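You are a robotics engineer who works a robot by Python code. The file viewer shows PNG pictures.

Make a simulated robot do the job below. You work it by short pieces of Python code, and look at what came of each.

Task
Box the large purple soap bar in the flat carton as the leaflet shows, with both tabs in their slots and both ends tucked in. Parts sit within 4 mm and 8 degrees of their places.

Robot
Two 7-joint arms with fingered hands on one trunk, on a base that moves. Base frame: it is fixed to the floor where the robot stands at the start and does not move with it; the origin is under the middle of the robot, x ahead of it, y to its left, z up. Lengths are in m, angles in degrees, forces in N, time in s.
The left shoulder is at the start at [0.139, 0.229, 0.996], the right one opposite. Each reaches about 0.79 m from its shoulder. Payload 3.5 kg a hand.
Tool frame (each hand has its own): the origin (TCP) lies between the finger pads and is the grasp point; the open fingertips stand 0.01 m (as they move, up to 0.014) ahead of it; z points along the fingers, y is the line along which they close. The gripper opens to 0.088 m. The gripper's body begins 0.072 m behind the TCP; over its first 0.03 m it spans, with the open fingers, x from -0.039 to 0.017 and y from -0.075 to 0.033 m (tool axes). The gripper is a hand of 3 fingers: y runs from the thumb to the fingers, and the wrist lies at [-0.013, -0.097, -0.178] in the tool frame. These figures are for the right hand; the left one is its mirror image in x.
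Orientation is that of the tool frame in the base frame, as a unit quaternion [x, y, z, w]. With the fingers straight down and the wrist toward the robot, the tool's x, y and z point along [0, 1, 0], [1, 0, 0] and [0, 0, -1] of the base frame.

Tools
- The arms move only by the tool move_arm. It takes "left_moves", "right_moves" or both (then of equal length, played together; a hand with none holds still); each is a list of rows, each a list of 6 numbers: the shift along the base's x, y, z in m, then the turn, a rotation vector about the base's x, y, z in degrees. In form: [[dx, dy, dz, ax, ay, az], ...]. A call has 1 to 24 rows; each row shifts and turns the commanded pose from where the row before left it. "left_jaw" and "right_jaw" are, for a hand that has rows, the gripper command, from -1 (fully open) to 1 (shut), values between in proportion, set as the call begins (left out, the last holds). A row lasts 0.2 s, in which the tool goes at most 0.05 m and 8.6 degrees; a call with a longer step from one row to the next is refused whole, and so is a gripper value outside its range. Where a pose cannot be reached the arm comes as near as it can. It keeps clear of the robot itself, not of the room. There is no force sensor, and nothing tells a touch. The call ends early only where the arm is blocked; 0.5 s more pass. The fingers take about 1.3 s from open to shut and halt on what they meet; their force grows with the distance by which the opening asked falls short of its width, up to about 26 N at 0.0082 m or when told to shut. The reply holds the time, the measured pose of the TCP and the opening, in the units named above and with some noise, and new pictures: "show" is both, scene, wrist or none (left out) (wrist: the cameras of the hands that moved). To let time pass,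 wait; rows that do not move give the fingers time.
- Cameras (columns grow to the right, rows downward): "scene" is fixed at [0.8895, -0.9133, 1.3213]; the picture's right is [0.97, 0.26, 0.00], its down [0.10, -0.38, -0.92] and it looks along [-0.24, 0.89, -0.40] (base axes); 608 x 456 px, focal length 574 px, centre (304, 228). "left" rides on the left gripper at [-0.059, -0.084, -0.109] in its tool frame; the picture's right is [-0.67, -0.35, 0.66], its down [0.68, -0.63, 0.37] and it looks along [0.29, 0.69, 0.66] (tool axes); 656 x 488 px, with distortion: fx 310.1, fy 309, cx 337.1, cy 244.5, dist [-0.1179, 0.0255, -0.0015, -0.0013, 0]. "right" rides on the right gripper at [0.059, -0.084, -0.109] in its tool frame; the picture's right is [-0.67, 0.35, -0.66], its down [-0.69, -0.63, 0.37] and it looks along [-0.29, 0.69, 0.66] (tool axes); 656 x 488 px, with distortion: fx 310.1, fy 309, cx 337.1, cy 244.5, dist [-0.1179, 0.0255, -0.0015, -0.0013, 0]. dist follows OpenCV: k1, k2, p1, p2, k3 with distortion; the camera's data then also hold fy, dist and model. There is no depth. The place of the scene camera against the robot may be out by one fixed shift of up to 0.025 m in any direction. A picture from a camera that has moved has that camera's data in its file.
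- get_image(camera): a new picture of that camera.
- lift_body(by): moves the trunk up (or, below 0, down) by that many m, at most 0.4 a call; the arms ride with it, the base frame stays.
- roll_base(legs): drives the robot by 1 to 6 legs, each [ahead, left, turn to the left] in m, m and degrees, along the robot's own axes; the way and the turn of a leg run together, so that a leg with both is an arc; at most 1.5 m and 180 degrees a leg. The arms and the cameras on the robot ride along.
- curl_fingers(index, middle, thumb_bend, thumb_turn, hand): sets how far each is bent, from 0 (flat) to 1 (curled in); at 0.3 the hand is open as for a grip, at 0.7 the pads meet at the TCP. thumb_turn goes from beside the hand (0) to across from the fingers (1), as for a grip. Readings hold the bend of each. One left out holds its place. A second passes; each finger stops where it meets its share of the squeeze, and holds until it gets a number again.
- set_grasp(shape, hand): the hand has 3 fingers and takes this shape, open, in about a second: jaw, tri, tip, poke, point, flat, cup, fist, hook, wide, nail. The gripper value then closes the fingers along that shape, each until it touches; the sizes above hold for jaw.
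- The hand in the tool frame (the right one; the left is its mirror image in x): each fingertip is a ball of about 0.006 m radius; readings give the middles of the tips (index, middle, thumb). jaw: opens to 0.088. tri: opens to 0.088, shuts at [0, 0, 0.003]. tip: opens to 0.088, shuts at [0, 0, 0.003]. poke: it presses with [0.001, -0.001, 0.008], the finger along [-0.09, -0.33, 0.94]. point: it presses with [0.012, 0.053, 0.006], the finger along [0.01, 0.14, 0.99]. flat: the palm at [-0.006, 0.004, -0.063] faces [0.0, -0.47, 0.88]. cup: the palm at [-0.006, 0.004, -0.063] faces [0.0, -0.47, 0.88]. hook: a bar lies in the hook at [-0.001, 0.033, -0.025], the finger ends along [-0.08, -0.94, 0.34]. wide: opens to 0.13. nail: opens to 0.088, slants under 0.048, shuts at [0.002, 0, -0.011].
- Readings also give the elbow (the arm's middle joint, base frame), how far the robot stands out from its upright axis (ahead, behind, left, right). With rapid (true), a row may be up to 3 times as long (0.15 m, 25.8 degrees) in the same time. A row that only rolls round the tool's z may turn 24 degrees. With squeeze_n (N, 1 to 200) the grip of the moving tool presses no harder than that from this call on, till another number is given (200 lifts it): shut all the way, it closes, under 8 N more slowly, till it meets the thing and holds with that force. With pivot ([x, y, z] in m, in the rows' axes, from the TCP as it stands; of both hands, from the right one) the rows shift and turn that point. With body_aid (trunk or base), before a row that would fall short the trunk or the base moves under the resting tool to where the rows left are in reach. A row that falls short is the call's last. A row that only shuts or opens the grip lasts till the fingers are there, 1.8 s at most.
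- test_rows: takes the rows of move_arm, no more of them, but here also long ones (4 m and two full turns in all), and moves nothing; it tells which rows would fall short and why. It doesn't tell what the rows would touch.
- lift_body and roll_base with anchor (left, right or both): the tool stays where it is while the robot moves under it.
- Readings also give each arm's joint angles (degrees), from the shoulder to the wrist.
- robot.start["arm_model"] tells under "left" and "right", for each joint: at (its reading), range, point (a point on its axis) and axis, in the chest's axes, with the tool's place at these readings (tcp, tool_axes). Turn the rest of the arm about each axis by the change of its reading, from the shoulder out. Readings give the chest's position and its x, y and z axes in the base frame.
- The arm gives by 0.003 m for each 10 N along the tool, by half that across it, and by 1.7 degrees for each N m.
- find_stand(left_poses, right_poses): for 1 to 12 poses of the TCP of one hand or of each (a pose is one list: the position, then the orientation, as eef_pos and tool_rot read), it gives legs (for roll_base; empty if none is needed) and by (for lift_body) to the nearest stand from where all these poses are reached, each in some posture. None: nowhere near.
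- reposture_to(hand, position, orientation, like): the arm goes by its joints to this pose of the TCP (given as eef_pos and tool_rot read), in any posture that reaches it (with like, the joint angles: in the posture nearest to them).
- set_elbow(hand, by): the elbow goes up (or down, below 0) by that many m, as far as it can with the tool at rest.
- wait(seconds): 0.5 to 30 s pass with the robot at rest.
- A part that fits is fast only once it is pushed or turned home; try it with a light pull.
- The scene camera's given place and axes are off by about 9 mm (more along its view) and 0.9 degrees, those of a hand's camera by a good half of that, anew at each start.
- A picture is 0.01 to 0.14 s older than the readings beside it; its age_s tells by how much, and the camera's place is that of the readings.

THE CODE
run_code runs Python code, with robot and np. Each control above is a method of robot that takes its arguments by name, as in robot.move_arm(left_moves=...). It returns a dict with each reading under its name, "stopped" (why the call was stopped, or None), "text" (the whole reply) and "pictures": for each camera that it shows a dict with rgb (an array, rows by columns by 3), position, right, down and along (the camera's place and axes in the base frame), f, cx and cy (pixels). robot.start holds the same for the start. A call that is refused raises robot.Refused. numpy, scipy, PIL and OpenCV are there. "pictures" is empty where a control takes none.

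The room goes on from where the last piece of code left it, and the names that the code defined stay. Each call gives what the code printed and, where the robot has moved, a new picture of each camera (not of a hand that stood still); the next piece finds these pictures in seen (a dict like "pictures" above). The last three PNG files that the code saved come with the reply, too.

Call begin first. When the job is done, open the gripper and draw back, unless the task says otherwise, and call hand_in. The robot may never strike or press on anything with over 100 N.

Request:
begin()

```text
The code runs in /workdir/runs/start0.
t: 0.0
left_eef_pos: [0.4948, 0.1582, 1.1833]
left_tool_rot: [0.708, 0.707, 0.0, 0.0]
left_width: 0.0876
left_shape: jaw
left_bend: [0.3, 0.3, 0.3, 0.97]
left_fingertips: [[-0.0047, 0.0489, 0.0024], [0.0087, 0.0503, 0.0029], [0.0, -0.05, 0.0007]]
left_joint angles: [155.9, 70.2, -74.4, 92.1, 149.7, -131.8, 105.5]
left_elbow: [0.3004, 0.3869, 1.1983]
right_eef_pos: [0.4401, -0.1897, 1.1843]
right_tool_rot: [0.707, 0.708, 0.0, -0.001]
right_width: 0.0875
right_shape: jaw
right_bend: [0.3, 0.3, 0.3, 0.97]
right_fingertips: [[0.0048, 0.0488, 0.0015], [-0.0089, 0.0499, 0.0028], [0.0001, -0.0497, 0.0014]]
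right_joint angles: [160.6, 78.6, -73.9, 100.9, -124.8, 137.5, -172.5]
right_elbow: [0.2649, -0.4223, 1.191]
trunk travel left (down, up): [-0.075, 0.38]
robot x, y, heading: [-0.0006, -0.002, -0.1]
stands out: [0.558, 0.244, 0.455, 0.49]
chest position: [0.0855, 0.0004, 0.9783]
chest axes: [[0.9282, 0.0001, -0.372], [0.0, 1.0, 0.0002], [0.372, -0.0001, 0.9282]]
at 0 s; pictures: scene, right, left
```

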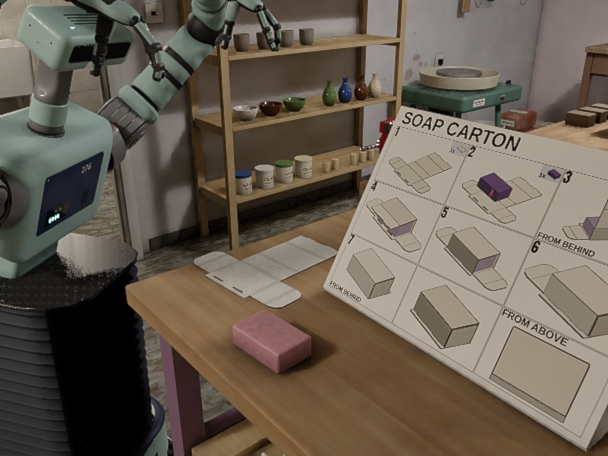

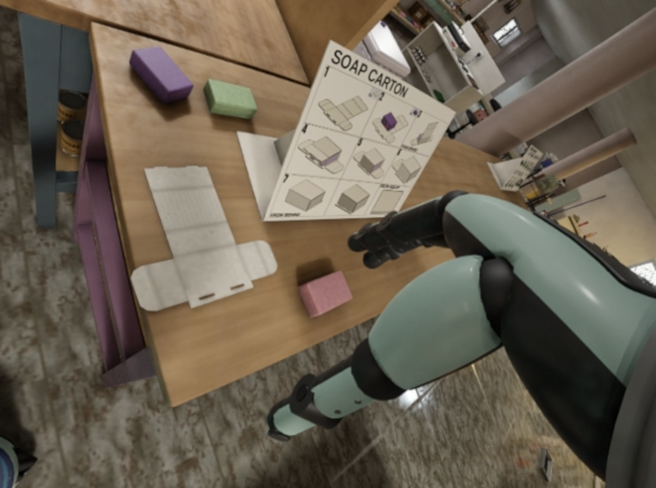

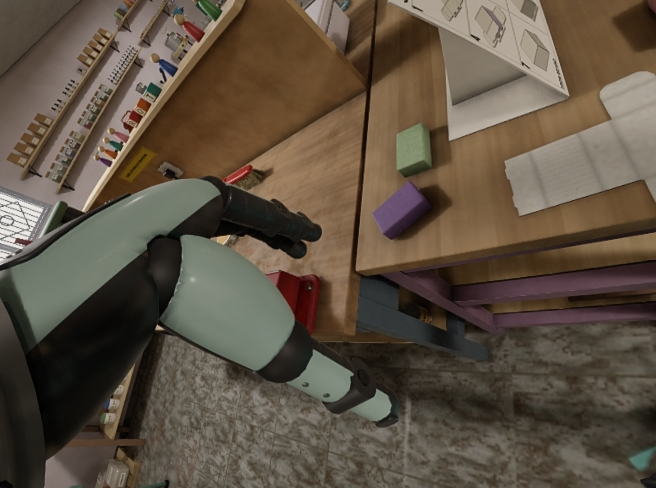

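```python
import numpy as np, cv2
from PIL import Image
print(robot.start.keys())
P=robot.start['pictures']
for k,v in P.items():
    print(k,{a:(b if a!='rgb' else b.shape) for a,b in v.items()})
print(robot.start['arm_model'])
def save(img,name,box=None,s=1):
    im=Image.fromarray(img)
    if box: im=im.crop(box)
    im=im.resize((int(im.width*s),int(im.height*s)),Image.LANCZOS)
    im.save(name)
save(P['scene']['rgb'],'a.png',(310,90,608,456),3.5)
save(P['scene']['rgb'],'b.png',(170,210,360,390),5)
save(P['right']['rgb'],'c.png',(100,20,470,340),3.5)
```

```text
dict_keys(['stopped', 'text', 't', 'left_eef_pos', 'left_tool_rot', 'left_width', 'left_shape', 'left_bend', 'left_fingertips', 'left_joint angles', 'left_elbow', 'right_eef_pos', 'right_tool_rot', 'right_width', 'right_shape', 'right_bend', 'right_fingertips', 'right_joint angles', 'right_elbow', 'trunk travel left (down, up)', 'robot x, y, heading', 'stands out', 'chest position', 'chest axes', 'pictures', 'arm_model'])
scene {'position': array([ 0.8895, -0.9133,  1.3213]), 'right': array([0.9653, 0.261 , 0.    ]), 'down': array([ 0.1036, -0.3832, -0.9179]), 'along': array([-0.2396,  0.886 , -0.3969]), 'f': 573.7, 'cx': 304.0, 'cy': 228.0, 'age_s': 0.015, 'rgb': (456, 608, 3)}
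right {'position': array([ 0.3568, -0.1316,  1.2937]), 'right': array([ 0.3489, -0.6699,  0.6554]), 'down': array([-0.6278, -0.6863, -0.3672]), 'along': array([ 0.6958, -0.2833, -0.66  ]), 'f': 310.1, 'cx': 337.1, 'cy': 244.5, 'fy': 309.0, 'dist': array([-0.1179,  0.0255, -0.0015, -0.0013,  0.    ]), 'model': 'radial', 'age_s': 0.05, 'rgb': (488, 656, 3)}
left {'position': array([0.4107, 0.1005, 1.2913]), 'right': array([-0.3486, -0.6703, -0.6551]), 'down': array([-0.6303,  0.685 , -0.3653]), 'along': array([ 0.6936,  0.2855, -0.6614]), 'f': 310.1, 'cx': 337.1, 'cy': 244.5, 'fy': 309.0, 'dist': array([-0.1179,  0.0255, -0.0015, -0.0013,  0.    ]), 'model': 'radial', 'age_s': 0.038, 'rgb': (488, 656, 3)}
{'left': {'at': [155.95, 70.24, -74.35, 92.12, 149.71, -131.75, 105.5], 'range': [[-66.0, 170.0], [-23.0, 147.0], [-147.0, 147.0], [2.0, 144.0], [-164.0, 164.0], [-164.0, 164.0], [-172.0, 172.0]], 'point': [[0.0355, 0.1732, 0.0], [0.0435, 0.2293, 0.0364], [0.0653, 0.2836, 0.1052], [0.1182, 0.3875, 0.2833], [0.1303, 0.3294, 0.3587], [0.1411, 0.1711, 0.4709], [0.1883, 0.1711, 0.4426]], 'axis': [[0.0012, -0.9554, -0.2954], [-0.9148, -0.1203, 0.3855], [-0.2418, -0.6013, -0.7616], [0.9682, -0.0972, -0.2307], [-0.0557, 0.8148, -0.5771], [-0.8584, 0.2305, -0.4583], [-0.8575, 0.0, 0.5146]], 'slides': [False, False, False, False, False, False, False], 'tcp': [0.2977, 0.1583, 0.3424], 'tool_axes': [[-0.0005, 1.0, -0.0009], [0.927, 0.0009, 0.3751], [0.3751, -0.0007, -0.927]]}, 'right': {'at': [160.55, 78.6, -73.87, 100.88, -124.8, 137.5, -172.49], 'range': [[-66.0, 170.0], [-23.0, 147.0], [-147.0, 147.0], [2.0, 144.0], [-164.0, 164.0], [-164.0, 164.0], [-172.0, 172.0]], 'point': [[0.0355, -0.1729, 0.0001], [0.042, -0.2288, 0.0371], [0.0561, -0.2925, 0.0995], [0.0895, -0.421, 0.2658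], [0.0928, -0.3619, 0.3414], [0.0901, -0.2021, 0.452], [0.1373, -0.202, 0.4238]], 'axis': [[-0.0013, -0.9553, 0.2957], [0.9443, -0.0985, -0.314], [0.1563, -0.7054, 0.6914], [-0.9876, -0.1004, 0.1209], [-0.0139, 0.8222, 0.569], [0.3698, 0.8593, -0.3535], [0.8582, 0.0016, -0.5133]], 'slides': [False, False, False, False, False, False, False], 'tcp': [0.2467, -0.1891, 0.3237], 'tool_axes': [[-0.0017, 1.0, 0.0003], [0.9264, 0.0014, 0.3765], [0.3765, 0.001, -0.9264]]}}
at 0 s; pictures: a.png, b.png, c.png
```

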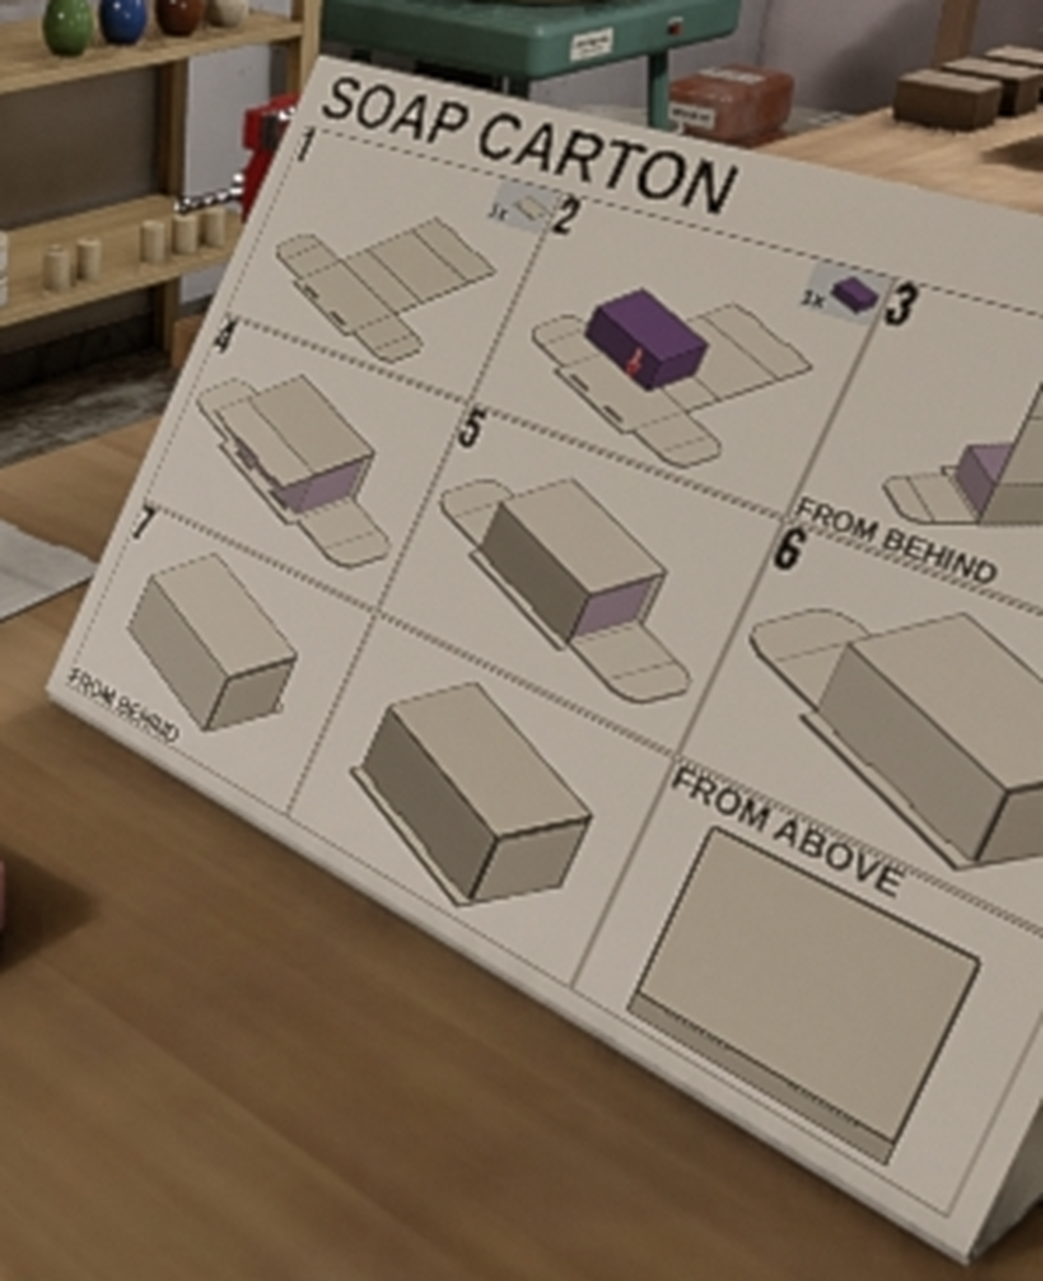

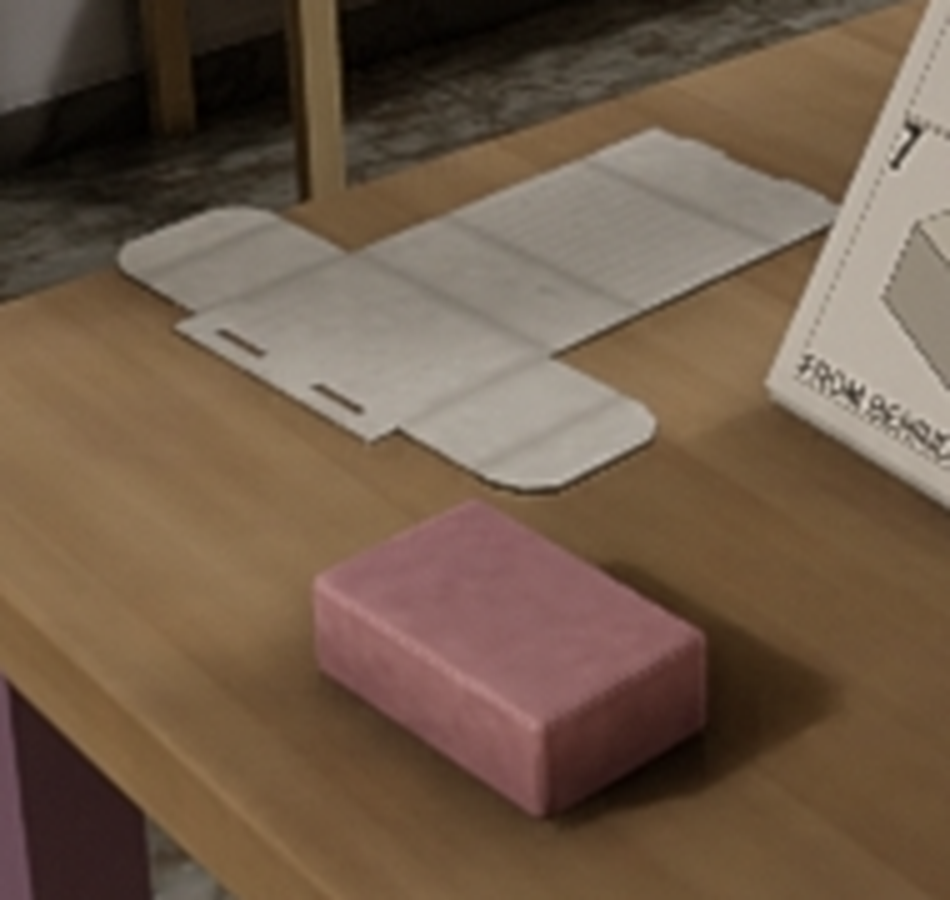

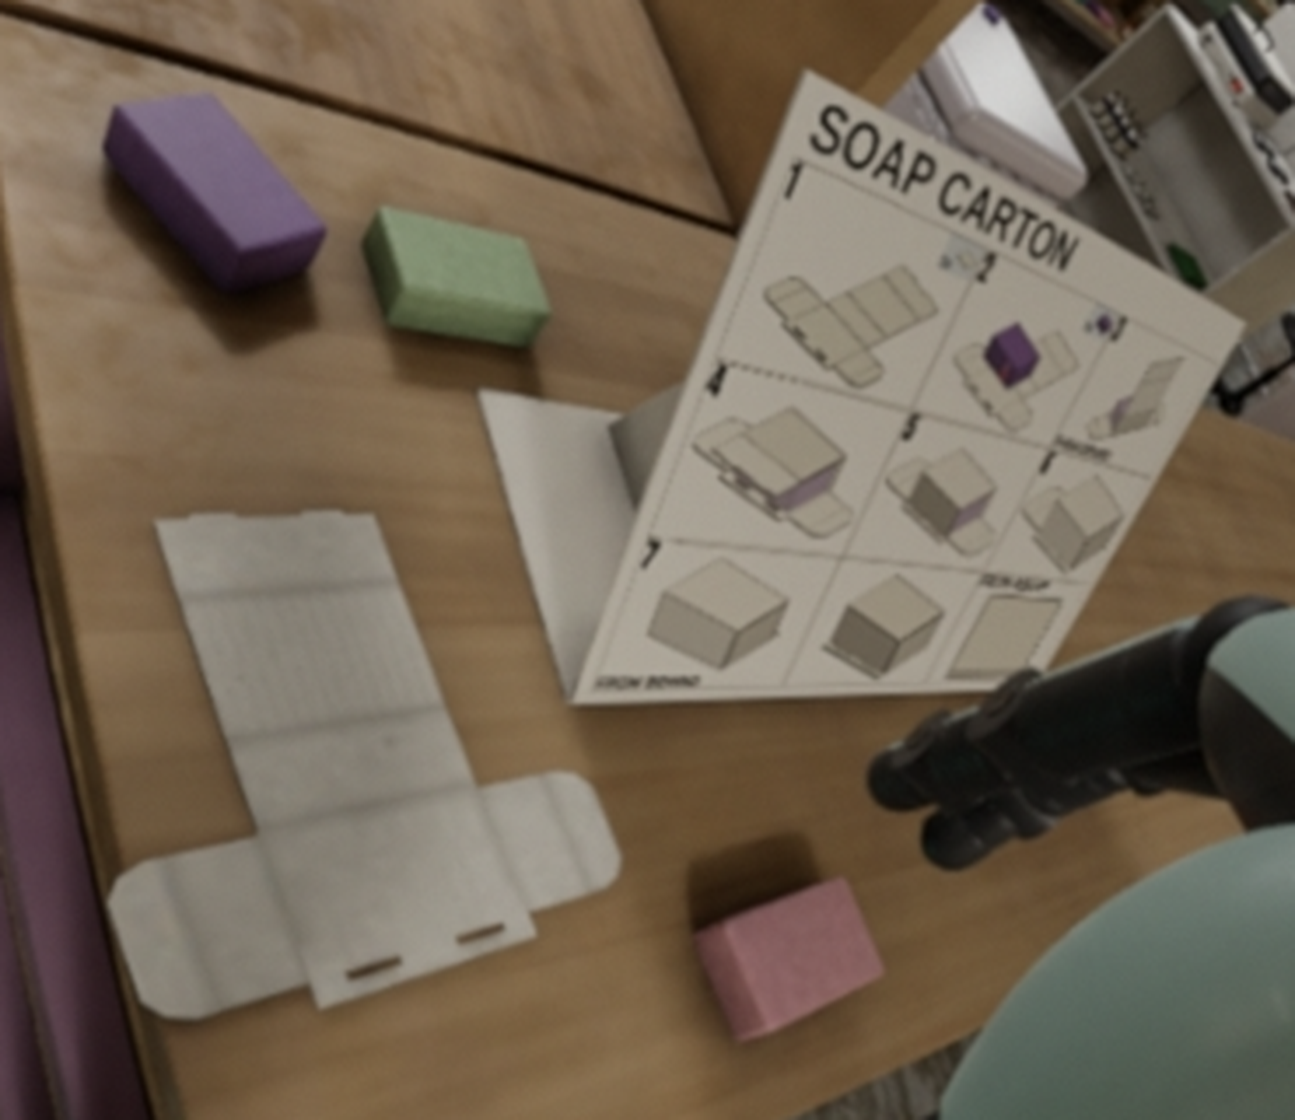

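```python
from scipy.spatial.transform import Rotation as Rot
from scipy.optimize import least_squares
np.set_printoptions(precision=4,suppress=True,linewidth=150)
def camR(c): 
    R=np.stack([c['right'],c['down'],c['along']]).astype(float)
    u,s,vt=np.linalg.svd(R); return u@vt
def proj(c,X):
    X=np.atleast_2d(np.asarray(X,float))
    Y=(X-c['position'])@camR(c).T
    x=Y[:,0]/Y[:,2]; y=Y[:,1]/Y[:,2]
    if 'dist' in c:
        k1,k2,p1,p2,k3=c['dist']
        r2=x*x+y*y; d=1+k1*r2+k2*r2*r2+k3*r2**3
        x,y=x*d+2*p1*x*y+p2*(r2+2*x*x), y*d+p1*(r2+2*y*y)+2*p2*x*y
    return np.stack([c['f']*x+c['cx'],c.get('fy',c['f'])*y+c['cy']],1)
def ray(c,uv):
    uv=np.asarray(uv,float)
    K=np.array([[c['f'],0,c['cx']],[0,c.get('fy',c['f']),c['cy']],[0,0,1]])
    p=cv2.undistortPointsIter(uv.reshape(1,1,2),K,np.asarray(c.get('dist',np.zeros(5)),float),None,None,(3,100,1e-9)).ravel()
    d=camR(c).T@np.array([p[0],p[1],1]); return d/np.linalg.norm(d)
def onz(c,uv,z):
    d=ray(c,uv); return c['position']+d*(z-c['position'][2])/d[2]
def tri(obs):
    A=np.zeros((3,3));b=np.zeros(3)
    for c,uv in obs:
        d=ray(c,uv);M=np.eye(3)-np.outer(d,d);A+=M;b+=M@c['position']
    X=np.linalg.solve(A,b)
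    return X,[np.round(proj(c,X)[0]-uv,1) for c,uv in obs]
S,Rr,L=P['scene'],P['right'],P['left']
def fb(u,v): return (170+u/5-.5,210+v/5-.5)
def fc(u,v): return (100+u/3.5-.5,20+v/3.5-.5)
print(tri([(S,fb(176,326)),(Rr,fc(320,1008))]))
print(tri([(S,fb(370,442)),(Rr,fc(535,936))]))
print(tri([(S,fb(655,129)),(Rr,fc(156,522)),(L,(520,215))]))
print(tri([(Rr,fc(156,522)),(L,(520,215))]))
print(tri([(Rr,fc(374,515)),(L,(504,161))]))
print(tri([(S,fb(352,252)),(Rr,fc(257,835))]))
print(tri([(S,fb(555,354)),(Rr,fc(476,787))]))
print('corner',tri([(S,(126,287)),(Rr,(173,406))]))
print('corner',tri([(L,(356,271)),(Rr,(91,23))]))
```

```text
(array([ 0.5158, -0.168 ,  0.8834]), [array([-3.9,  1.5]), array([ 0.9, -5.1])])
(array([ 0.6008, -0.218 ,  0.8808]), [array([-4.3,  2.1]), array([ 0.8, -4.6])])
(array([0.6262, 0.0172, 0.8807]), [array([-2.6,  3.8]), array([-1.6, -8.2]), array([ 3.1, -2.6])])
(array([0.6408, 0.0168, 0.8488]), [array([ 1.3, -0.8]), array([0.9, 1.2])])
(array([ 0.7309, -0.0351,  0.8479]), [array([ 1. , -0.7]), array([0.8, 1. ])])
(array([ 0.5524, -0.1072,  0.8842]), [array([-4. ,  2.1]), array([ 1.3, -5.6])])
(array([ 0.6386, -0.1562,  0.8818]), [array([-4.8,  3. ]), array([ 1.4, -5.5])])
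corner (array([ 0.4099, -0.2262,  0.8789]), [array([-2.9,  0.4]), array([ 0.3, -4. ])])
corner (array([0.7923, 0.2896, 0.834 ]), [array([0.9, 1.3]), array([ 1.6, -0.9])])
at 0 s; pictures: none, as the robot has not moved
```

```python
ST={k:v for k,v in robot.start.items()}
LOG=[]
def upd(r):
    for k,v in r.items():
        if k not in('pictures','text'): ST[k]=v
    if r.get('stopped'): print('STOPPED:',r['stopped'])
    return r
def pose(h): return np.array(ST[h+'_eef_pos'],float),Rot.from_quat(ST[h+'_tool_rot'])
def ortho(c,z,cen,size,res,ang=0):
    n=(int(size[0]/res),int(size[1]/res))
    a=np.radians(ang); ex=np.array([np.cos(a),np.sin(a),0]); ey=np.array([-np.sin(a),np.cos(a),0])
    jj,ii=np.meshgrid(np.arange(n[0]),np.arange(n[1]))
    X=np.array([cen[0],cen[1],z])+((jj-n[0]/2)*res)[...,None]*ex+((n[1]/2-ii)*res)[...,None]*ey
    Xf=X.reshape(-1,3)
    uv=proj(c,Xf)
    Y=(Xf-c['position'])@camR(c).T
    bad=(Y[:,2]<=0.005)|(np.hypot(Y[:,0],Y[:,1])>1.7*Y[:,2])
    uv[bad]=-10
    uv=uv.reshape(n[1],n[0],2).astype(np.float32)
    return cv2.remap(c['rgb'],uv[...,0],uv[...,1],cv2.INTER_CUBIC)
o=[ortho(c,0.855,(0.7,0),(0.8,0.9),0.0015) for c in (S,Rr,L)]
save(np.hstack(o),'a.png')
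print(robot.start['text'])
print([m for m in dir(robot) if not m.startswith('_')])
```

```text
t: 0.0
left_eef_pos: [0.4948, 0.1582, 1.1833]
left_tool_rot: [0.708, 0.707, 0.0, 0.0]
left_width: 0.0876
left_shape: jaw
left_bend: [0.3, 0.3, 0.3, 0.97]
left_fingertips: [[-0.0047, 0.0489, 0.0024], [0.0087, 0.0503, 0.0029], [0.0, -0.05, 0.0007]]
left_joint angles: [155.9, 70.2, -74.4, 92.1, 149.7, -131.8, 105.5]
left_elbow: [0.3004, 0.3869, 1.1983]
right_eef_pos: [0.4401, -0.1897, 1.1843]
right_tool_rot: [0.707, 0.708, 0.0, -0.001]
right_width: 0.0875
right_shape: jaw
right_bend: [0.3, 0.3, 0.3, 0.97]
right_fingertips: [[0.0048, 0.0488, 0.0015], [-0.0089, 0.0499, 0.0028], [0.0001, -0.0497, 0.0014]]
right_joint angles: [160.6, 78.6, -73.9, 100.9, -124.8, 137.5, -172.5]
right_elbow: [0.2649, -0.4223, 1.191]
trunk travel left (down, up): [-0.075, 0.38]
robot x, y, heading: [-0.0006, -0.002, -0.1]
stands out: [0.558, 0.244, 0.455, 0.49]
chest position: [0.0855, 0.0004, 0.9783]
chest axes: [[0.9282, 0.0001, -0.372], [0.0, 1.0, 0.0002], [0.372, -0.0001, 0.9282]]
['Refused', 'start']
at 0 s; pictures: a.png
```

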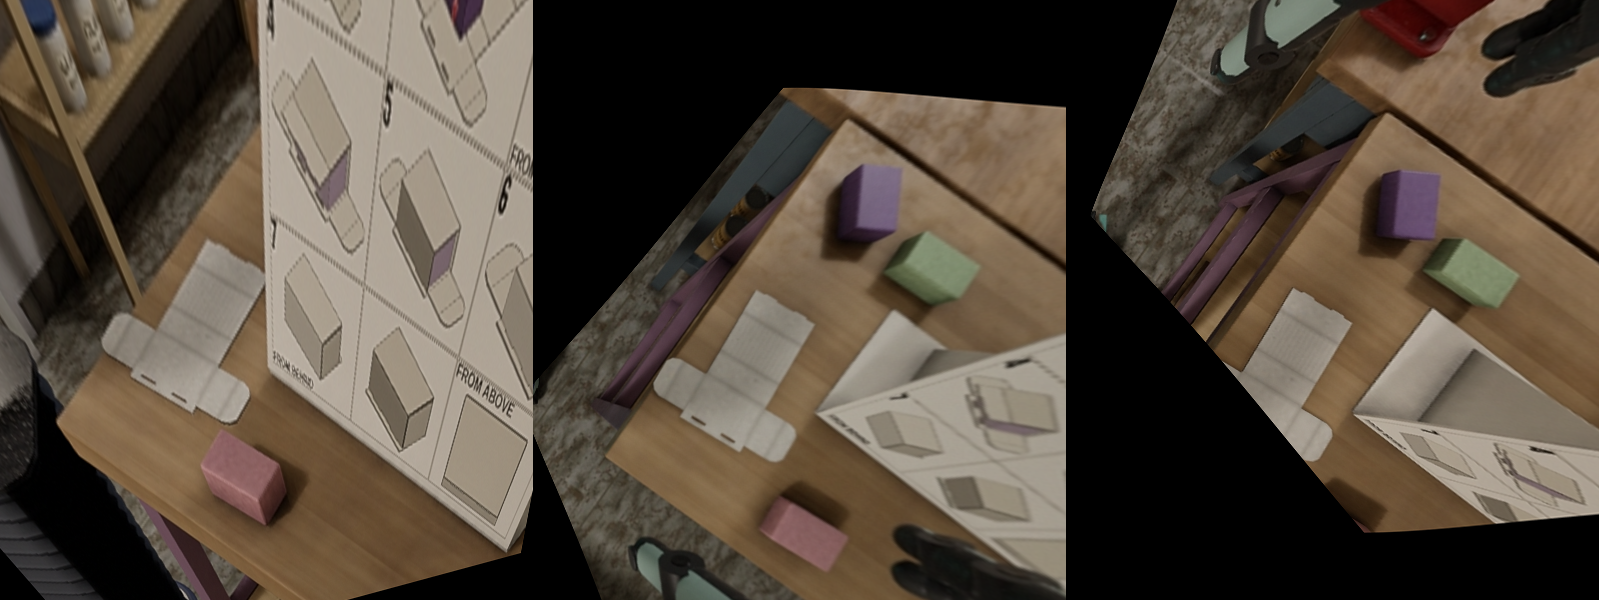

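```python
CMD={h:pose(h) for h in('left','right')}
VIEWS=[]
def sync(h): CMD[h]=pose(h)
def mkrows(p0,R0,p1,R1,n):
    dp=(p1-p0)/n; w=np.degrees((R1*R0.inv()).as_rotvec())/n
    return [list(map(float,np.r_[dp,w])) for _ in range(n)]
def nrows(p0,R0,p1,R1,v,w):
    return max(1,int(np.ceil(max(np.linalg.norm(p1-p0)/v,np.degrees((R1*R0.inv()).magnitude())/w)-1e-9)))
def keep(r):
    for k,c in r.get('pictures',{}).items():
        c['cam']=k
        if k!='scene': c['tp'],c['tR']=pose(k)
        c['t']=ST['t']
        VIEWS.append(c)
def err(h):
    p,R=pose(h); return np.round((p-CMD[h][0])*1000,1),np.round(np.degrees((R*CMD[h][1].inv()).as_rotvec()),1)
def goto(h,p=None,R=None,jaw=None,v=0.03,w=7,show=None,quiet=False,**kw):
    p0,R0=CMD[h]
    p1=p0 if p is None else np.array(p,float); R1=R0 if R is None else R
    rows=mkrows(p0,R0,p1,R1,nrows(p0,R0,p1,R1,v,w))
    for i in range(0,len(rows),24):
        a={h+'_moves':rows[i:i+24]}
        if jaw is not None: a[h+'_jaw']=jaw
        if show and i+24>=len(rows): a['show']=show
        r=upd(robot.move_arm(**a,**kw)); keep(r)
        if r.get('stopped'): 
            print(r['text']); sync(h); return r
    CMD[h]=(p1,R1)
    if not quiet: print(h,'at',pose(h)[0],'err',*err(h),'w',ST[h+'_width'])
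    return r
def test(h,p,R):
    p0,R0=CMD[h]
    rows=mkrows(p0,R0,np.array(p,float),R,min(24,nrows(p0,R0,np.array(p,float),R,0.04,8)))
    r=robot.test_rows(**{h+'_moves':rows}); return r['text']
R_down=Rot.from_matrix(np.array([[0,1,0],[1,0,0],[0,0,-1.]]).T)
def Rz(a): return Rot.from_euler('z',a,degrees=True)
def Rx(a): return Rot.from_euler('x',a,degrees=True)
def Ry(a): return Rot.from_euler('y',a,degrees=True)
def snap(k):
    r=robot.get_image(camera=k); upd(r); keep(r); return r['pictures'][k]
for k in P:
    P[k]['cam']=k; P[k]['t']=0
    if k!='scene': P[k]['tp'],P[k]['tR']=pose(k)
    VIEWS.append(P[k])
print(test('right',[0.48,-0.2,1.03],R_down))
r=goto('right',[0.48,-0.2,1.03],R_down,show='wrist')
print(r['text'])
```

```text
every row is in reach
right fingertips at the last pose, as now bent (base frame): [[0.528, -0.195, 1.029], [0.529, -0.209, 1.028], [0.429, -0.2, 1.03]]
right at [ 0.4781 -0.1995  1.0298] err [-1.9  0.5 -0.2] [0.1 0.1 0.1] w 0.0876
t: 2.4
left_eef_pos: [0.4946, 0.1582, 1.1831]
left_tool_rot: [0.708, 0.707, 0.0, 0.0]
left_width: 0.0876
left_shape: jaw
left_bend: [0.3, 0.3, 0.3, 0.97]
left_fingertips: [[-0.0047, 0.0489, 0.0024], [0.0087, 0.0503, 0.0029], [0.0, -0.05, 0.0007]]
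left_joint angles: [156.0, 70.3, -74.4, 92.2, 149.8, -131.8, 105.5]
left_elbow: [0.3004, 0.3869, 1.1983]
right_eef_pos: [0.4781, -0.1995, 1.0298]
right_tool_rot: [0.707, 0.708, 0.0, -0.001]
right_width: 0.0876
right_shape: jaw
right_bend: [0.3, 0.3, 0.3, 0.97]
right_fingertips: [[0.0048, 0.0488, 0.0015], [-0.0089, 0.0499, 0.0028], [0.0001, -0.0497, 0.0014]]
right_joint angles: [134.0, 88.5, -66.8, 125.5, -121.1, 112.8, -148.4]
right_elbow: [0.2803, -0.4692, 1.1197]
right joints allow a turn about the tool's z of: [320.0, -20.0]
trunk travel left (down, up): [-0.075, 0.38]
robot x, y, heading: [-0.0006, -0.002, -0.1]
stands out: [0.558, 0.244, 0.455, 0.529]
chest position: [0.0855, 0.0004, 0.9783]
chest axes: [[0.9282, 0.0001, -0.3721], [0.0, 1.0, 0.0002], [0.3721, -0.0002, 0.9282]]
at 2 s; pictures: scene, right
```

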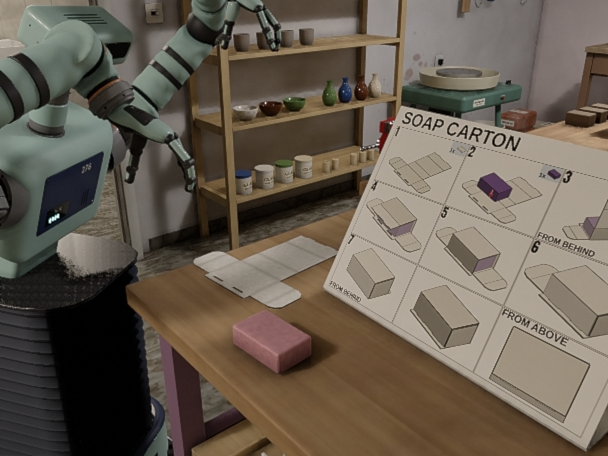

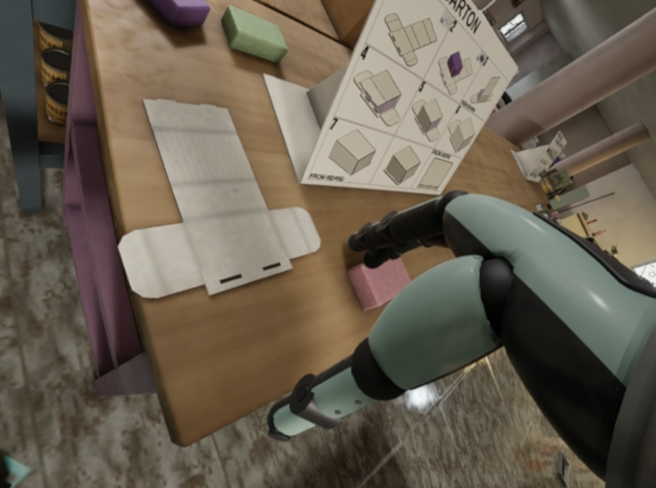

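```python
ims=[]
for p,R in [([0.53,-0.20,0.96],R_down),([0.55,-0.15,0.96],Rz(40)*R_down),([0.57,-0.08,0.97],Rz(40)*R_down),([0.55,-0.24,0.97],Rz(70)*R_down)]:
    t=test('right',p,R); print(t.split('\n')[0])
    if t.startswith('every'):
        goto('right',p,R); robot.wait(seconds=0.5); ims.append(snap('right')['rgb']); print(ST['right_joint angles'],ST['right_elbow'])
save(np.hstack(ims[:2]),'a.png',s=1.3)
save(np.hstack(ims[2:]),'b.png',s=1.3)
```

```text
every row is in reach
right at [ 0.527  -0.2001  0.9614] err [-3.  -0.1  1.4] [0.1 0.1 0.1] w 0.0876
[122.6, 86.3, -70.0, 125.1, -126.9, 100.5, -142.2] [0.3046, -0.4674, 1.0914]
every row is in reach
right at [ 0.5461 -0.1528  0.9616] err [-3.9 -2.8  1.6] [ 0.2 -0.2 -2.8] w 0.0878
[139.8, 83.7, -96.4, 115.6, -94.6, 64.6, -172.0] [0.3014, -0.4519, 1.1313]
every row is in reach
right at [ 0.5647 -0.0823  0.9716] err [-5.3 -2.3  1.6] [ 0.1 -0.3 -2.9] w 0.0878
[142.7, 70.3, -96.9, 108.3, -95.3, 63.9, -164.4] [0.3388, -0.3971, 1.1499]
right hand would fall short: row 1, 2, 3, 4, 5 (row 1: joint 7 at its end (1 is at the shoulder); short by 0.014 m and 3.0 degrees; another posture of the arm reaches the last pose; with body_aid the robot looks for a place from which the rows are in reach)
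at 8 s; pictures: scene, right, a.png, b.png
```

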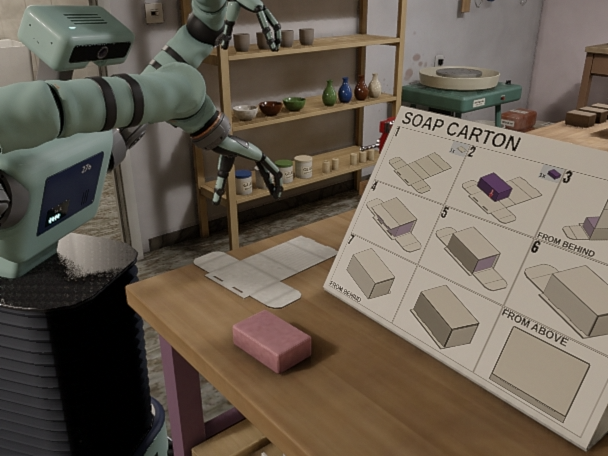

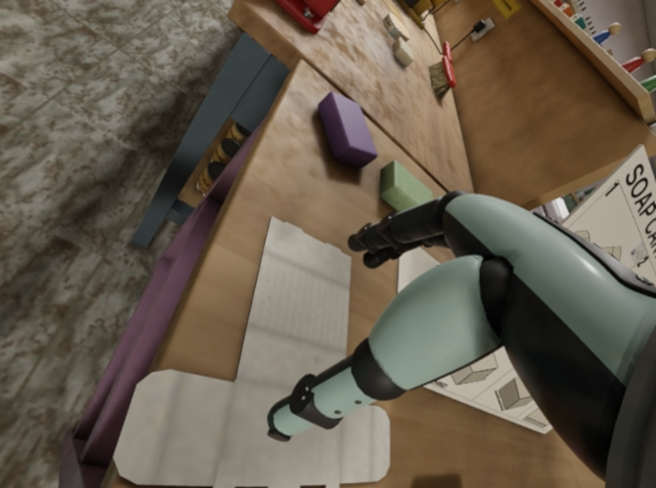

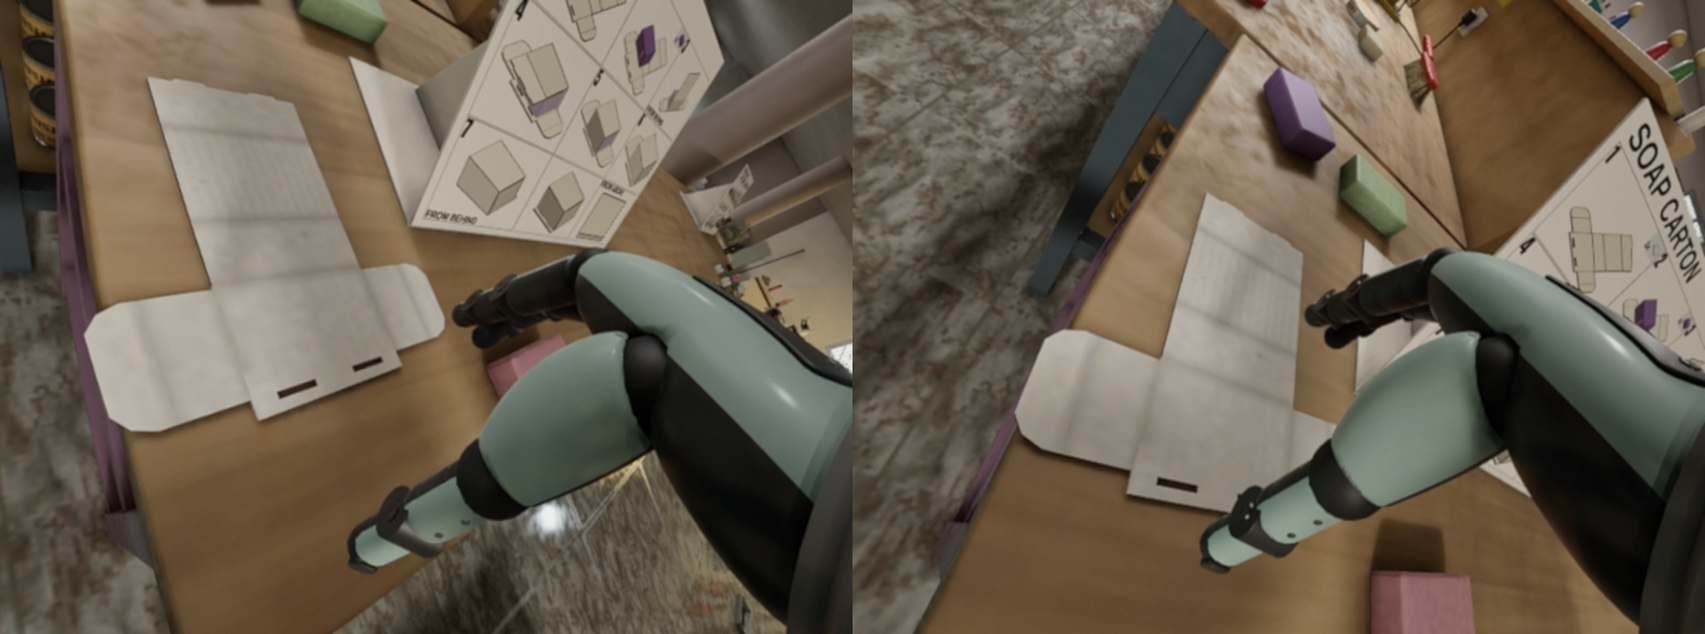

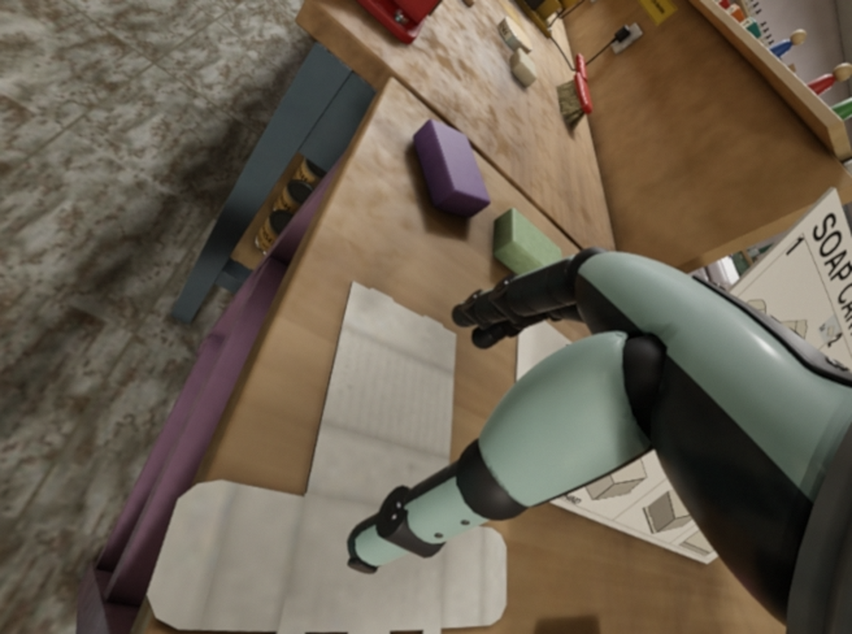

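```python
print(pose('right')[0],err('right'))
def goto(h,p=None,R=None,jaw=None,v=0.03,w=7,show=None,quiet=False,**kw):
    p1=CMD[h][0] if p is None else np.array(p,float); R1=CMD[h][1] if R is None else R
    p0,R0=pose(h)
    rows=mkrows(p0,R0,p1,R1,nrows(p0,R0,p1,R1,v,w))
    for i in range(0,len(rows),24):
        a={h+'_moves':rows[i:i+24]}
        if jaw is not None: a[h+'_jaw']=jaw
        if show and i+24>=len(rows): a['show']=show
        r=upd(robot.move_arm(**a,**kw)); keep(r)
        if r.get('stopped'): 
            print(r['text']); sync(h); return r
    CMD[h]=(p1,R1)
    if not quiet: print(h,'at',pose(h)[0],'err',*err(h),'w',ST[h+'_width'])
    return r
def test(h,p,R):
    p0,R0=pose(h)
    rows=mkrows(p0,R0,np.array(p,float),R,min(24,nrows(p0,R0,np.array(p,float),R,0.04,8)))
    r=robot.test_rows(**{h+'_moves':rows}); return r['text']
def wait(s=0.5): return upd(robot.wait(seconds=s))
ims=[]
for p,R in [([0.60,-0.12,0.97],Rz(10)*R_down),([0.58,-0.07,0.99],Rz(-30)*R_down),([0.56,-0.06,0.97],Rz(-60)*R_down),([0.55,-0.28,1.0],Rz(0)*R_down)]:
    t=test('right',p,R); print(t.split('\n')[0])
    if t.startswith('every'):
        goto('right',p,R); wait(); print(err('right')); ims.append(snap('right')['rgb']); print(ST['right_joint angles'],ST['right_elbow'])
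save(np.hstack(ims[:2]),'a.png',s=1.3)
save(np.hstack(ims[2:]),'b.png',s=1.3)
```

```text
[ 0.5647 -0.0823  0.9716] (array([-5.3, -2.3,  1.6]), array([ 0.1, -0.3, -2.9]))
every row is in reach
right at [ 0.6027 -0.1197  0.9704] err [2.7 0.3 0.4] [ 0.2  0.4 -0.2] w 0.0878
(array([2.4, 0.5, 0.4]), array([-0. ,  0.2, -0.2]))
[146.3, 68.1, -103.2, 105.1, -108.6, 73.8, -141.3] [0.3391, -0.3853, 1.1608]
every row is in reach
right at [ 0.5797 -0.07    0.9894] err [-0.3  0.  -0.6] [0.3 0.  0. ] w 0.0878
(array([-0.3, -0.1, -0.6]), array([0.3, 0. , 0. ]))
[157.9, 48.6, -110.2, 97.0, -111.9, 100.1, -109.4] [0.343, -0.2822, 1.2099]
every row is in reach
right at [ 0.5587 -0.0625  0.9712] err [-1.3 -2.5  1.2] [-0.6  0.1  0.1] w 0.0878
(array([-1.2, -2.6,  1.3]), array([-0.6,  0.1,  0.3]))
[158.8, 37.3, -114.9, 89.1, -108.6, 116.9, -93.3] [0.3525, -0.2251, 1.2121]
every row is in reach
right at [ 0.552  -0.2823  0.9965] err [ 2.  -2.3 -3.5] [ 0.1  0.1 -0.1] w 0.0878
(array([ 1.7, -1.9, -2.7]), array([ 0.2,  0.1, -0.2]))
[151.3, 95.7, -103.8, 114.6, -113.1, 87.3, -155.6] [0.2415, -0.4819, 1.122]
at 17 s; pictures: scene, right, a.png, b.png
```

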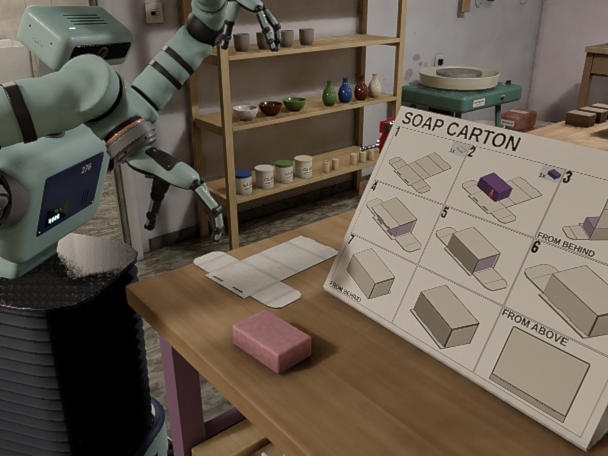

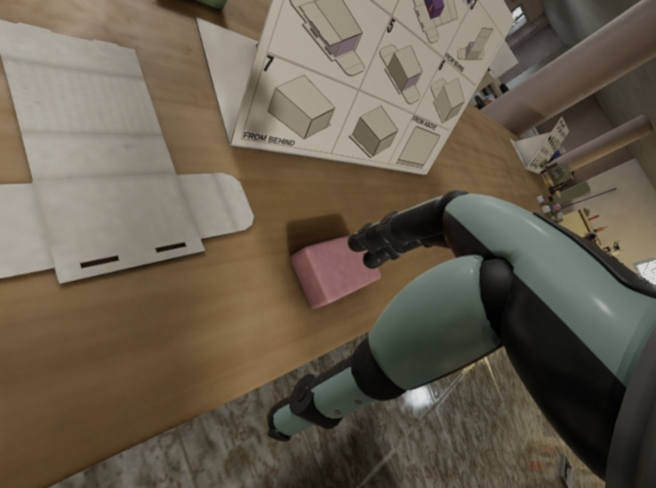

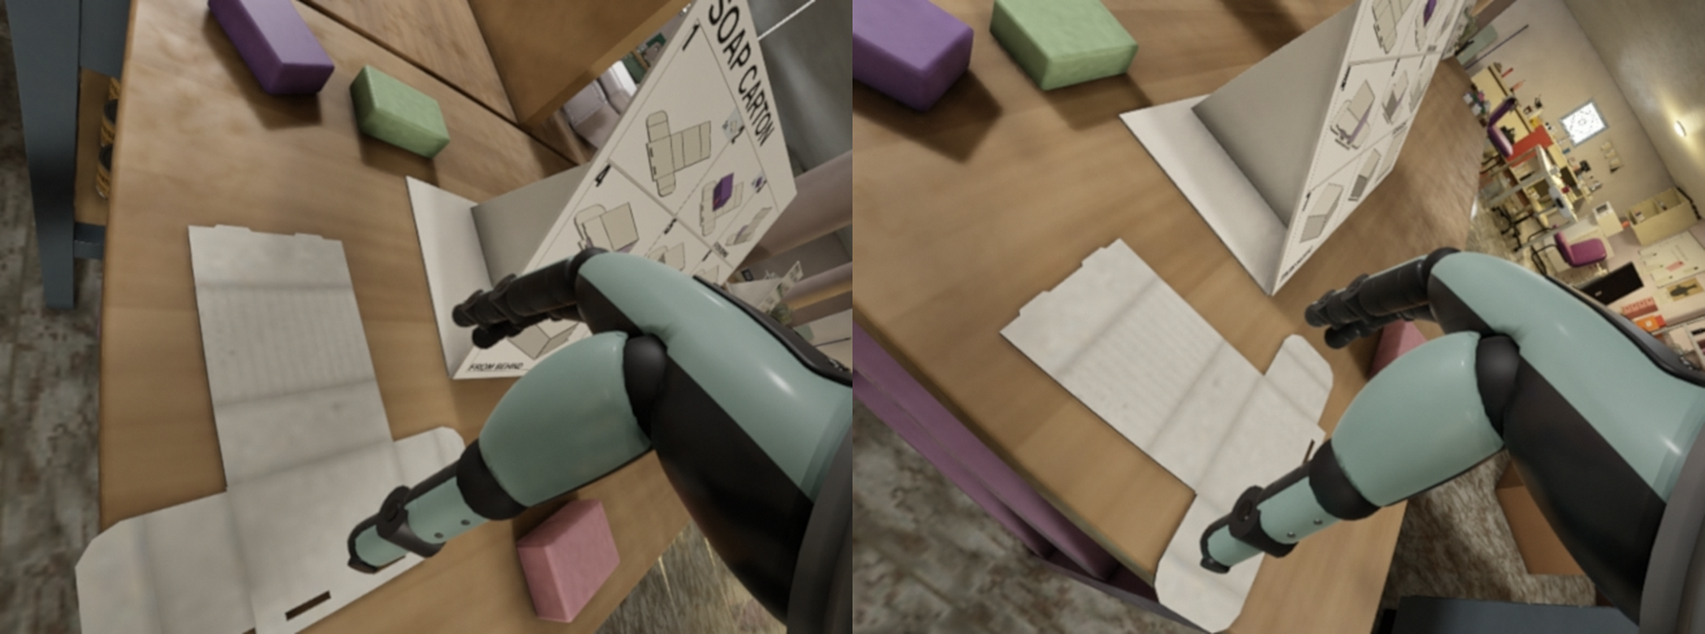

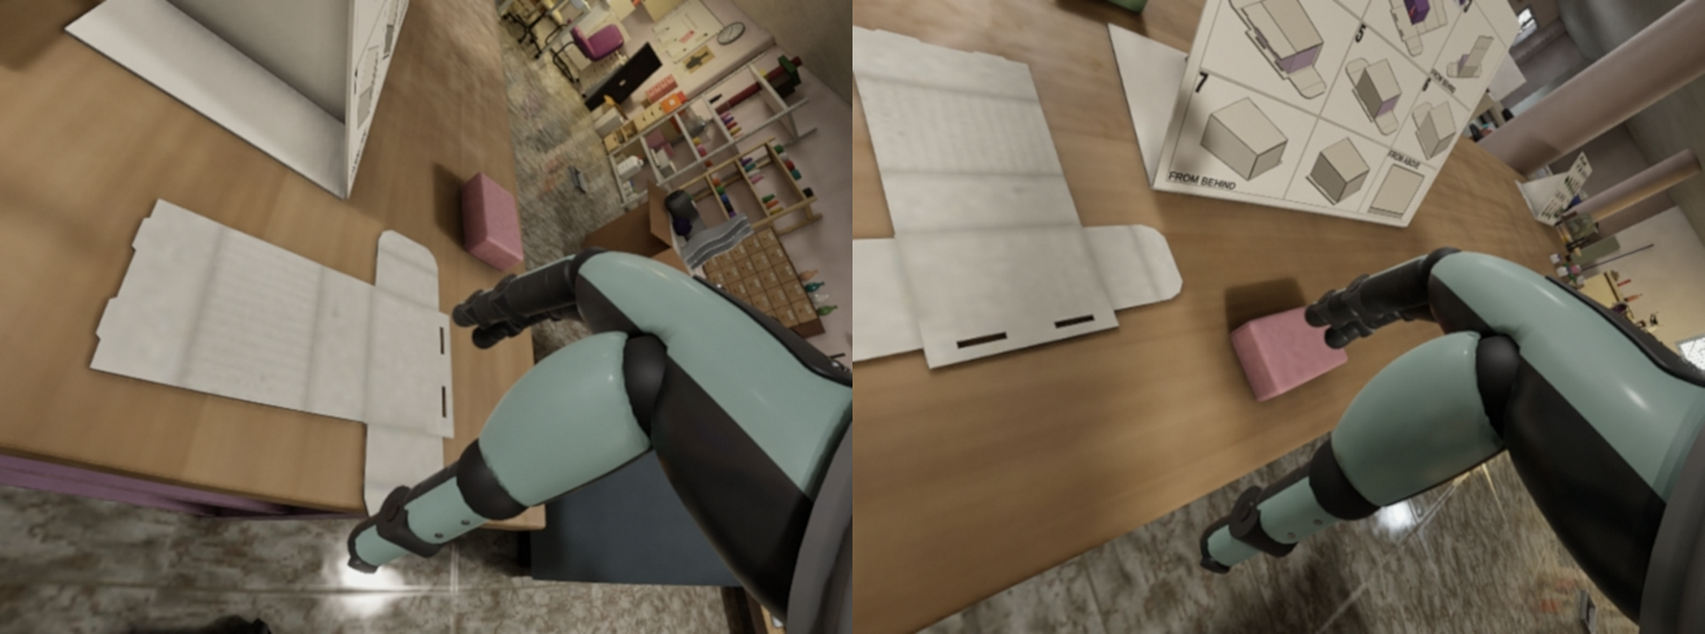

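```python
RV=[c for c in VIEWS if c['cam']=='right']
print(len(RV),[c['t'] for c in RV])
for c in RV:
    tR=c['tR'].as_matrix()
    print(tR.T@(c['position']-c['tp']), (camR(c)@tR).ravel())
stack=np.stack([c['rgb'].astype(float) for c in RV])
maskR=np.full((488,656),255,np.uint8)
cv2.fillPoly(maskR,[np.array([(340,240),(360,218),(450,184),(520,200),(656,285),(656,488),(590,488),(500,360),(400,405),(280,448),(260,420),(300,370),(365,330),(385,290),(345,268)])],0)
sift=cv2.SIFT_create(nfeatures=4000,contrastThreshold=0.012)
def feats(c,mask):
    g=cv2.cvtColor(c['rgb'],cv2.COLOR_RGB2GRAY)
    g=cv2.resize(g,None,fx=2,fy=2,interpolation=cv2.INTER_CUBIC)
    m=None if mask is None else cv2.resize(mask,None,fx=2,fy=2,interpolation=cv2.INTER_NEAREST)
    k,d=sift.detectAndCompute(g,m)
    return (np.array([x.pt for x in k])+0.25)/2-0.5,d
F=[feats(c,maskR) for c in RV]
print([len(f[0]) for f in F])
bf=cv2.BFMatcher()
def rays(c,uv):
    K=np.array([[c['f'],0,c['cx']],[0,c.get('fy',c['f']),c['cy']],[0,0,1]])
    p=cv2.undistortPointsIter(np.asarray(uv,float).reshape(-1,1,2),K,np.asarray(c.get('dist',np.zeros(5)),float),None,None,(3,100,1e-9)).reshape(-1,2)
    d=np.c_[p,np.ones(len(p))]; return d/np.linalg.norm(d,axis=1)[:,None]
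def match(ca,cb,fa,fb_,thr=0.025):
    m=bf.knnMatch(fa[1],fb_[1],k=2)
    g=[(a.queryIdx,a.trainIdx) for a,b in m if a.distance<0.72*b.distance]
    if not g: return np.zeros((0,2)),np.zeros((0,2))
    g=np.array(g); ua,ub=fa[0][g[:,0]],fb_[0][g[:,1]]
    da,db=rays(ca,ua)@camR(ca),rays(cb,ub)@camR(cb)
    t=cb['position']-ca['position']; n=np.cross(t,da); n/=np.linalg.norm(n,axis=1)[:,None]
    ok=np.abs((n*db).sum(1))<thr
    return ua[ok],ub[ok]
M={}
for i in range(len(RV)):
    for j in range(i+1,len(RV)):
        if np.linalg.norm(RV[i]['position']-RV[j]['position'])<0.02: continue
        a,b=match(RV[i],RV[j],F[i],F[j])
        if len(a)>=8: M[i,j]=(a,b)
print({k:len(v[0]) for k,v in M.items()})
```

```text
9 [0, 2.4, 3.6, 5.8, 7.4, 9.6, 12.3, 14.2, 17.0]
[ 0.0584 -0.0834 -0.1092] [-0.6694  0.347  -0.6568 -0.6859 -0.6283  0.3672 -0.2852  0.6963  0.6586]
[ 0.0589 -0.0842 -0.1095] [-0.6707  0.3473 -0.6554 -0.685  -0.629   0.3676 -0.2846  0.6955  0.6598]
[ 0.0586 -0.0832 -0.11  ] [-0.6697  0.3473 -0.6565 -0.6854 -0.6294  0.3662 -0.286   0.6951  0.6595]
[ 0.0579 -0.0838 -0.109 ] [-0.6693  0.3472 -0.6569 -0.6859 -0.6286  0.3665 -0.2857  0.6959  0.6589]
[ 0.0574 -0.0818 -0.1086] [-0.671   0.3476 -0.655  -0.6848 -0.6291  0.3677 -0.2843  0.6953  0.6602]
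[ 0.0569 -0.0846 -0.1071] [-0.6711  0.3489 -0.6542 -0.6852 -0.6289  0.3675 -0.2831  0.6949  0.6611]
[ 0.058  -0.0844 -0.1103] [-0.6699  0.3489 -0.6554 -0.6855 -0.6298  0.3653 -0.2853  0.694   0.6611]
[ 0.0607 -0.0842 -0.1084] [-0.6697  0.3482 -0.656  -0.6855 -0.6297  0.3656 -0.2858  0.6945  0.6603]
[ 0.0585 -0.083  -0.1087] [-0.6715  0.348  -0.6542 -0.6836 -0.6316  0.3657 -0.286   0.6928  0.662 ]
[3629, 3093, 2492, 2699, 2864, 1699, 2219, 2812, 2517]
{(0, 1): 745, (0, 2): 334, (0, 3): 170, (0, 4): 182, (0, 5): 135, (0, 6): 114, (0, 7): 82, (0, 8): 366, (1, 2): 760, (1, 3): 243, (1, 4): 169, (1, 5): 250, (1, 6): 143, (1, 7): 70, (1, 8): 650, (2, 4): 99, (2, 5): 210, (2, 6): 106, (2, 7): 43, (2, 8): 560, (3, 4): 1232, (3, 5): 179, (3, 6): 36, (3, 7): 15, (3, 8): 20, (4, 5): 166, (4, 6): 47, (4, 7): 16, (4, 8): 10, (5, 6): 61, (5, 7): 29, (5, 8): 62, (6, 7): 267, (6, 8): 24}
at 17 s; pictures: none, as the robot has not moved
```

```python
for i in range(6):
    r=robot.get_image(camera='right'); c=r['pictures']['right']
    print(c['position'],c['along'],r.get('right_eef_pos'),r.get('right_tool_rot'),r.get('t'))
print(r.keys()); print(r['text'])
for i in range(4):
    r=wait(); print(r['right_eef_pos'],r['right_tool_rot'],r['right_joint angles'],r['robot x, y, heading'],r['chest position'])
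```

```text
[ 0.469  -0.2236  1.1064] [ 0.6911 -0.2851 -0.6642] None None None
[ 0.469  -0.2236  1.1064] [ 0.6911 -0.2851 -0.6642] None None None
[ 0.469  -0.2236  1.1064] [ 0.6911 -0.2851 -0.6642] None None None
[ 0.469  -0.2236  1.1064] [ 0.6911 -0.2851 -0.6642] None None None
[ 0.469  -0.2236  1.1064] [ 0.6911 -0.2851 -0.6642] None None None
[ 0.469  -0.2236  1.1064] [ 0.6911 -0.2851 -0.6642] None None None
dict_keys(['stopped', 'text', 'taken', 'pictures'])
taken
[0.5517, -0.2818, 0.9976] [0.708, 0.706, 0.001, -0.002] [151.3, 95.7, -103.7, 114.6, -113.1, 87.4, -155.6] [-0.0006, -0.002, -0.1] [0.0864, 0.0005, 0.9786]
[0.5517, -0.2817, 0.9976] [0.708, 0.706, 0.001, -0.002] [151.3, 95.7, -103.7, 114.6, -113.1, 87.4, -155.6] [-0.0006, -0.002, -0.1] [0.0864, 0.0005, 0.9786]
[0.5517, -0.2817, 0.9976] [0.708, 0.706, 0.001, -0.002] [151.3, 95.7, -103.7, 114.6, -113.1, 87.4, -155.6] [-0.0006, -0.002, -0.1] [0.0864, 0.0005, 0.9786]
[0.5517, -0.2817, 0.9976] [0.708, 0.706, 0.001, -0.002] [151.3, 95.7, -103.7, 114.6, -113.1, 87.4, -155.6] [-0.0006, -0.002, -0.1] [0.0864, 0.0005, 0.9786]
at 19 s; pictures: scene
```

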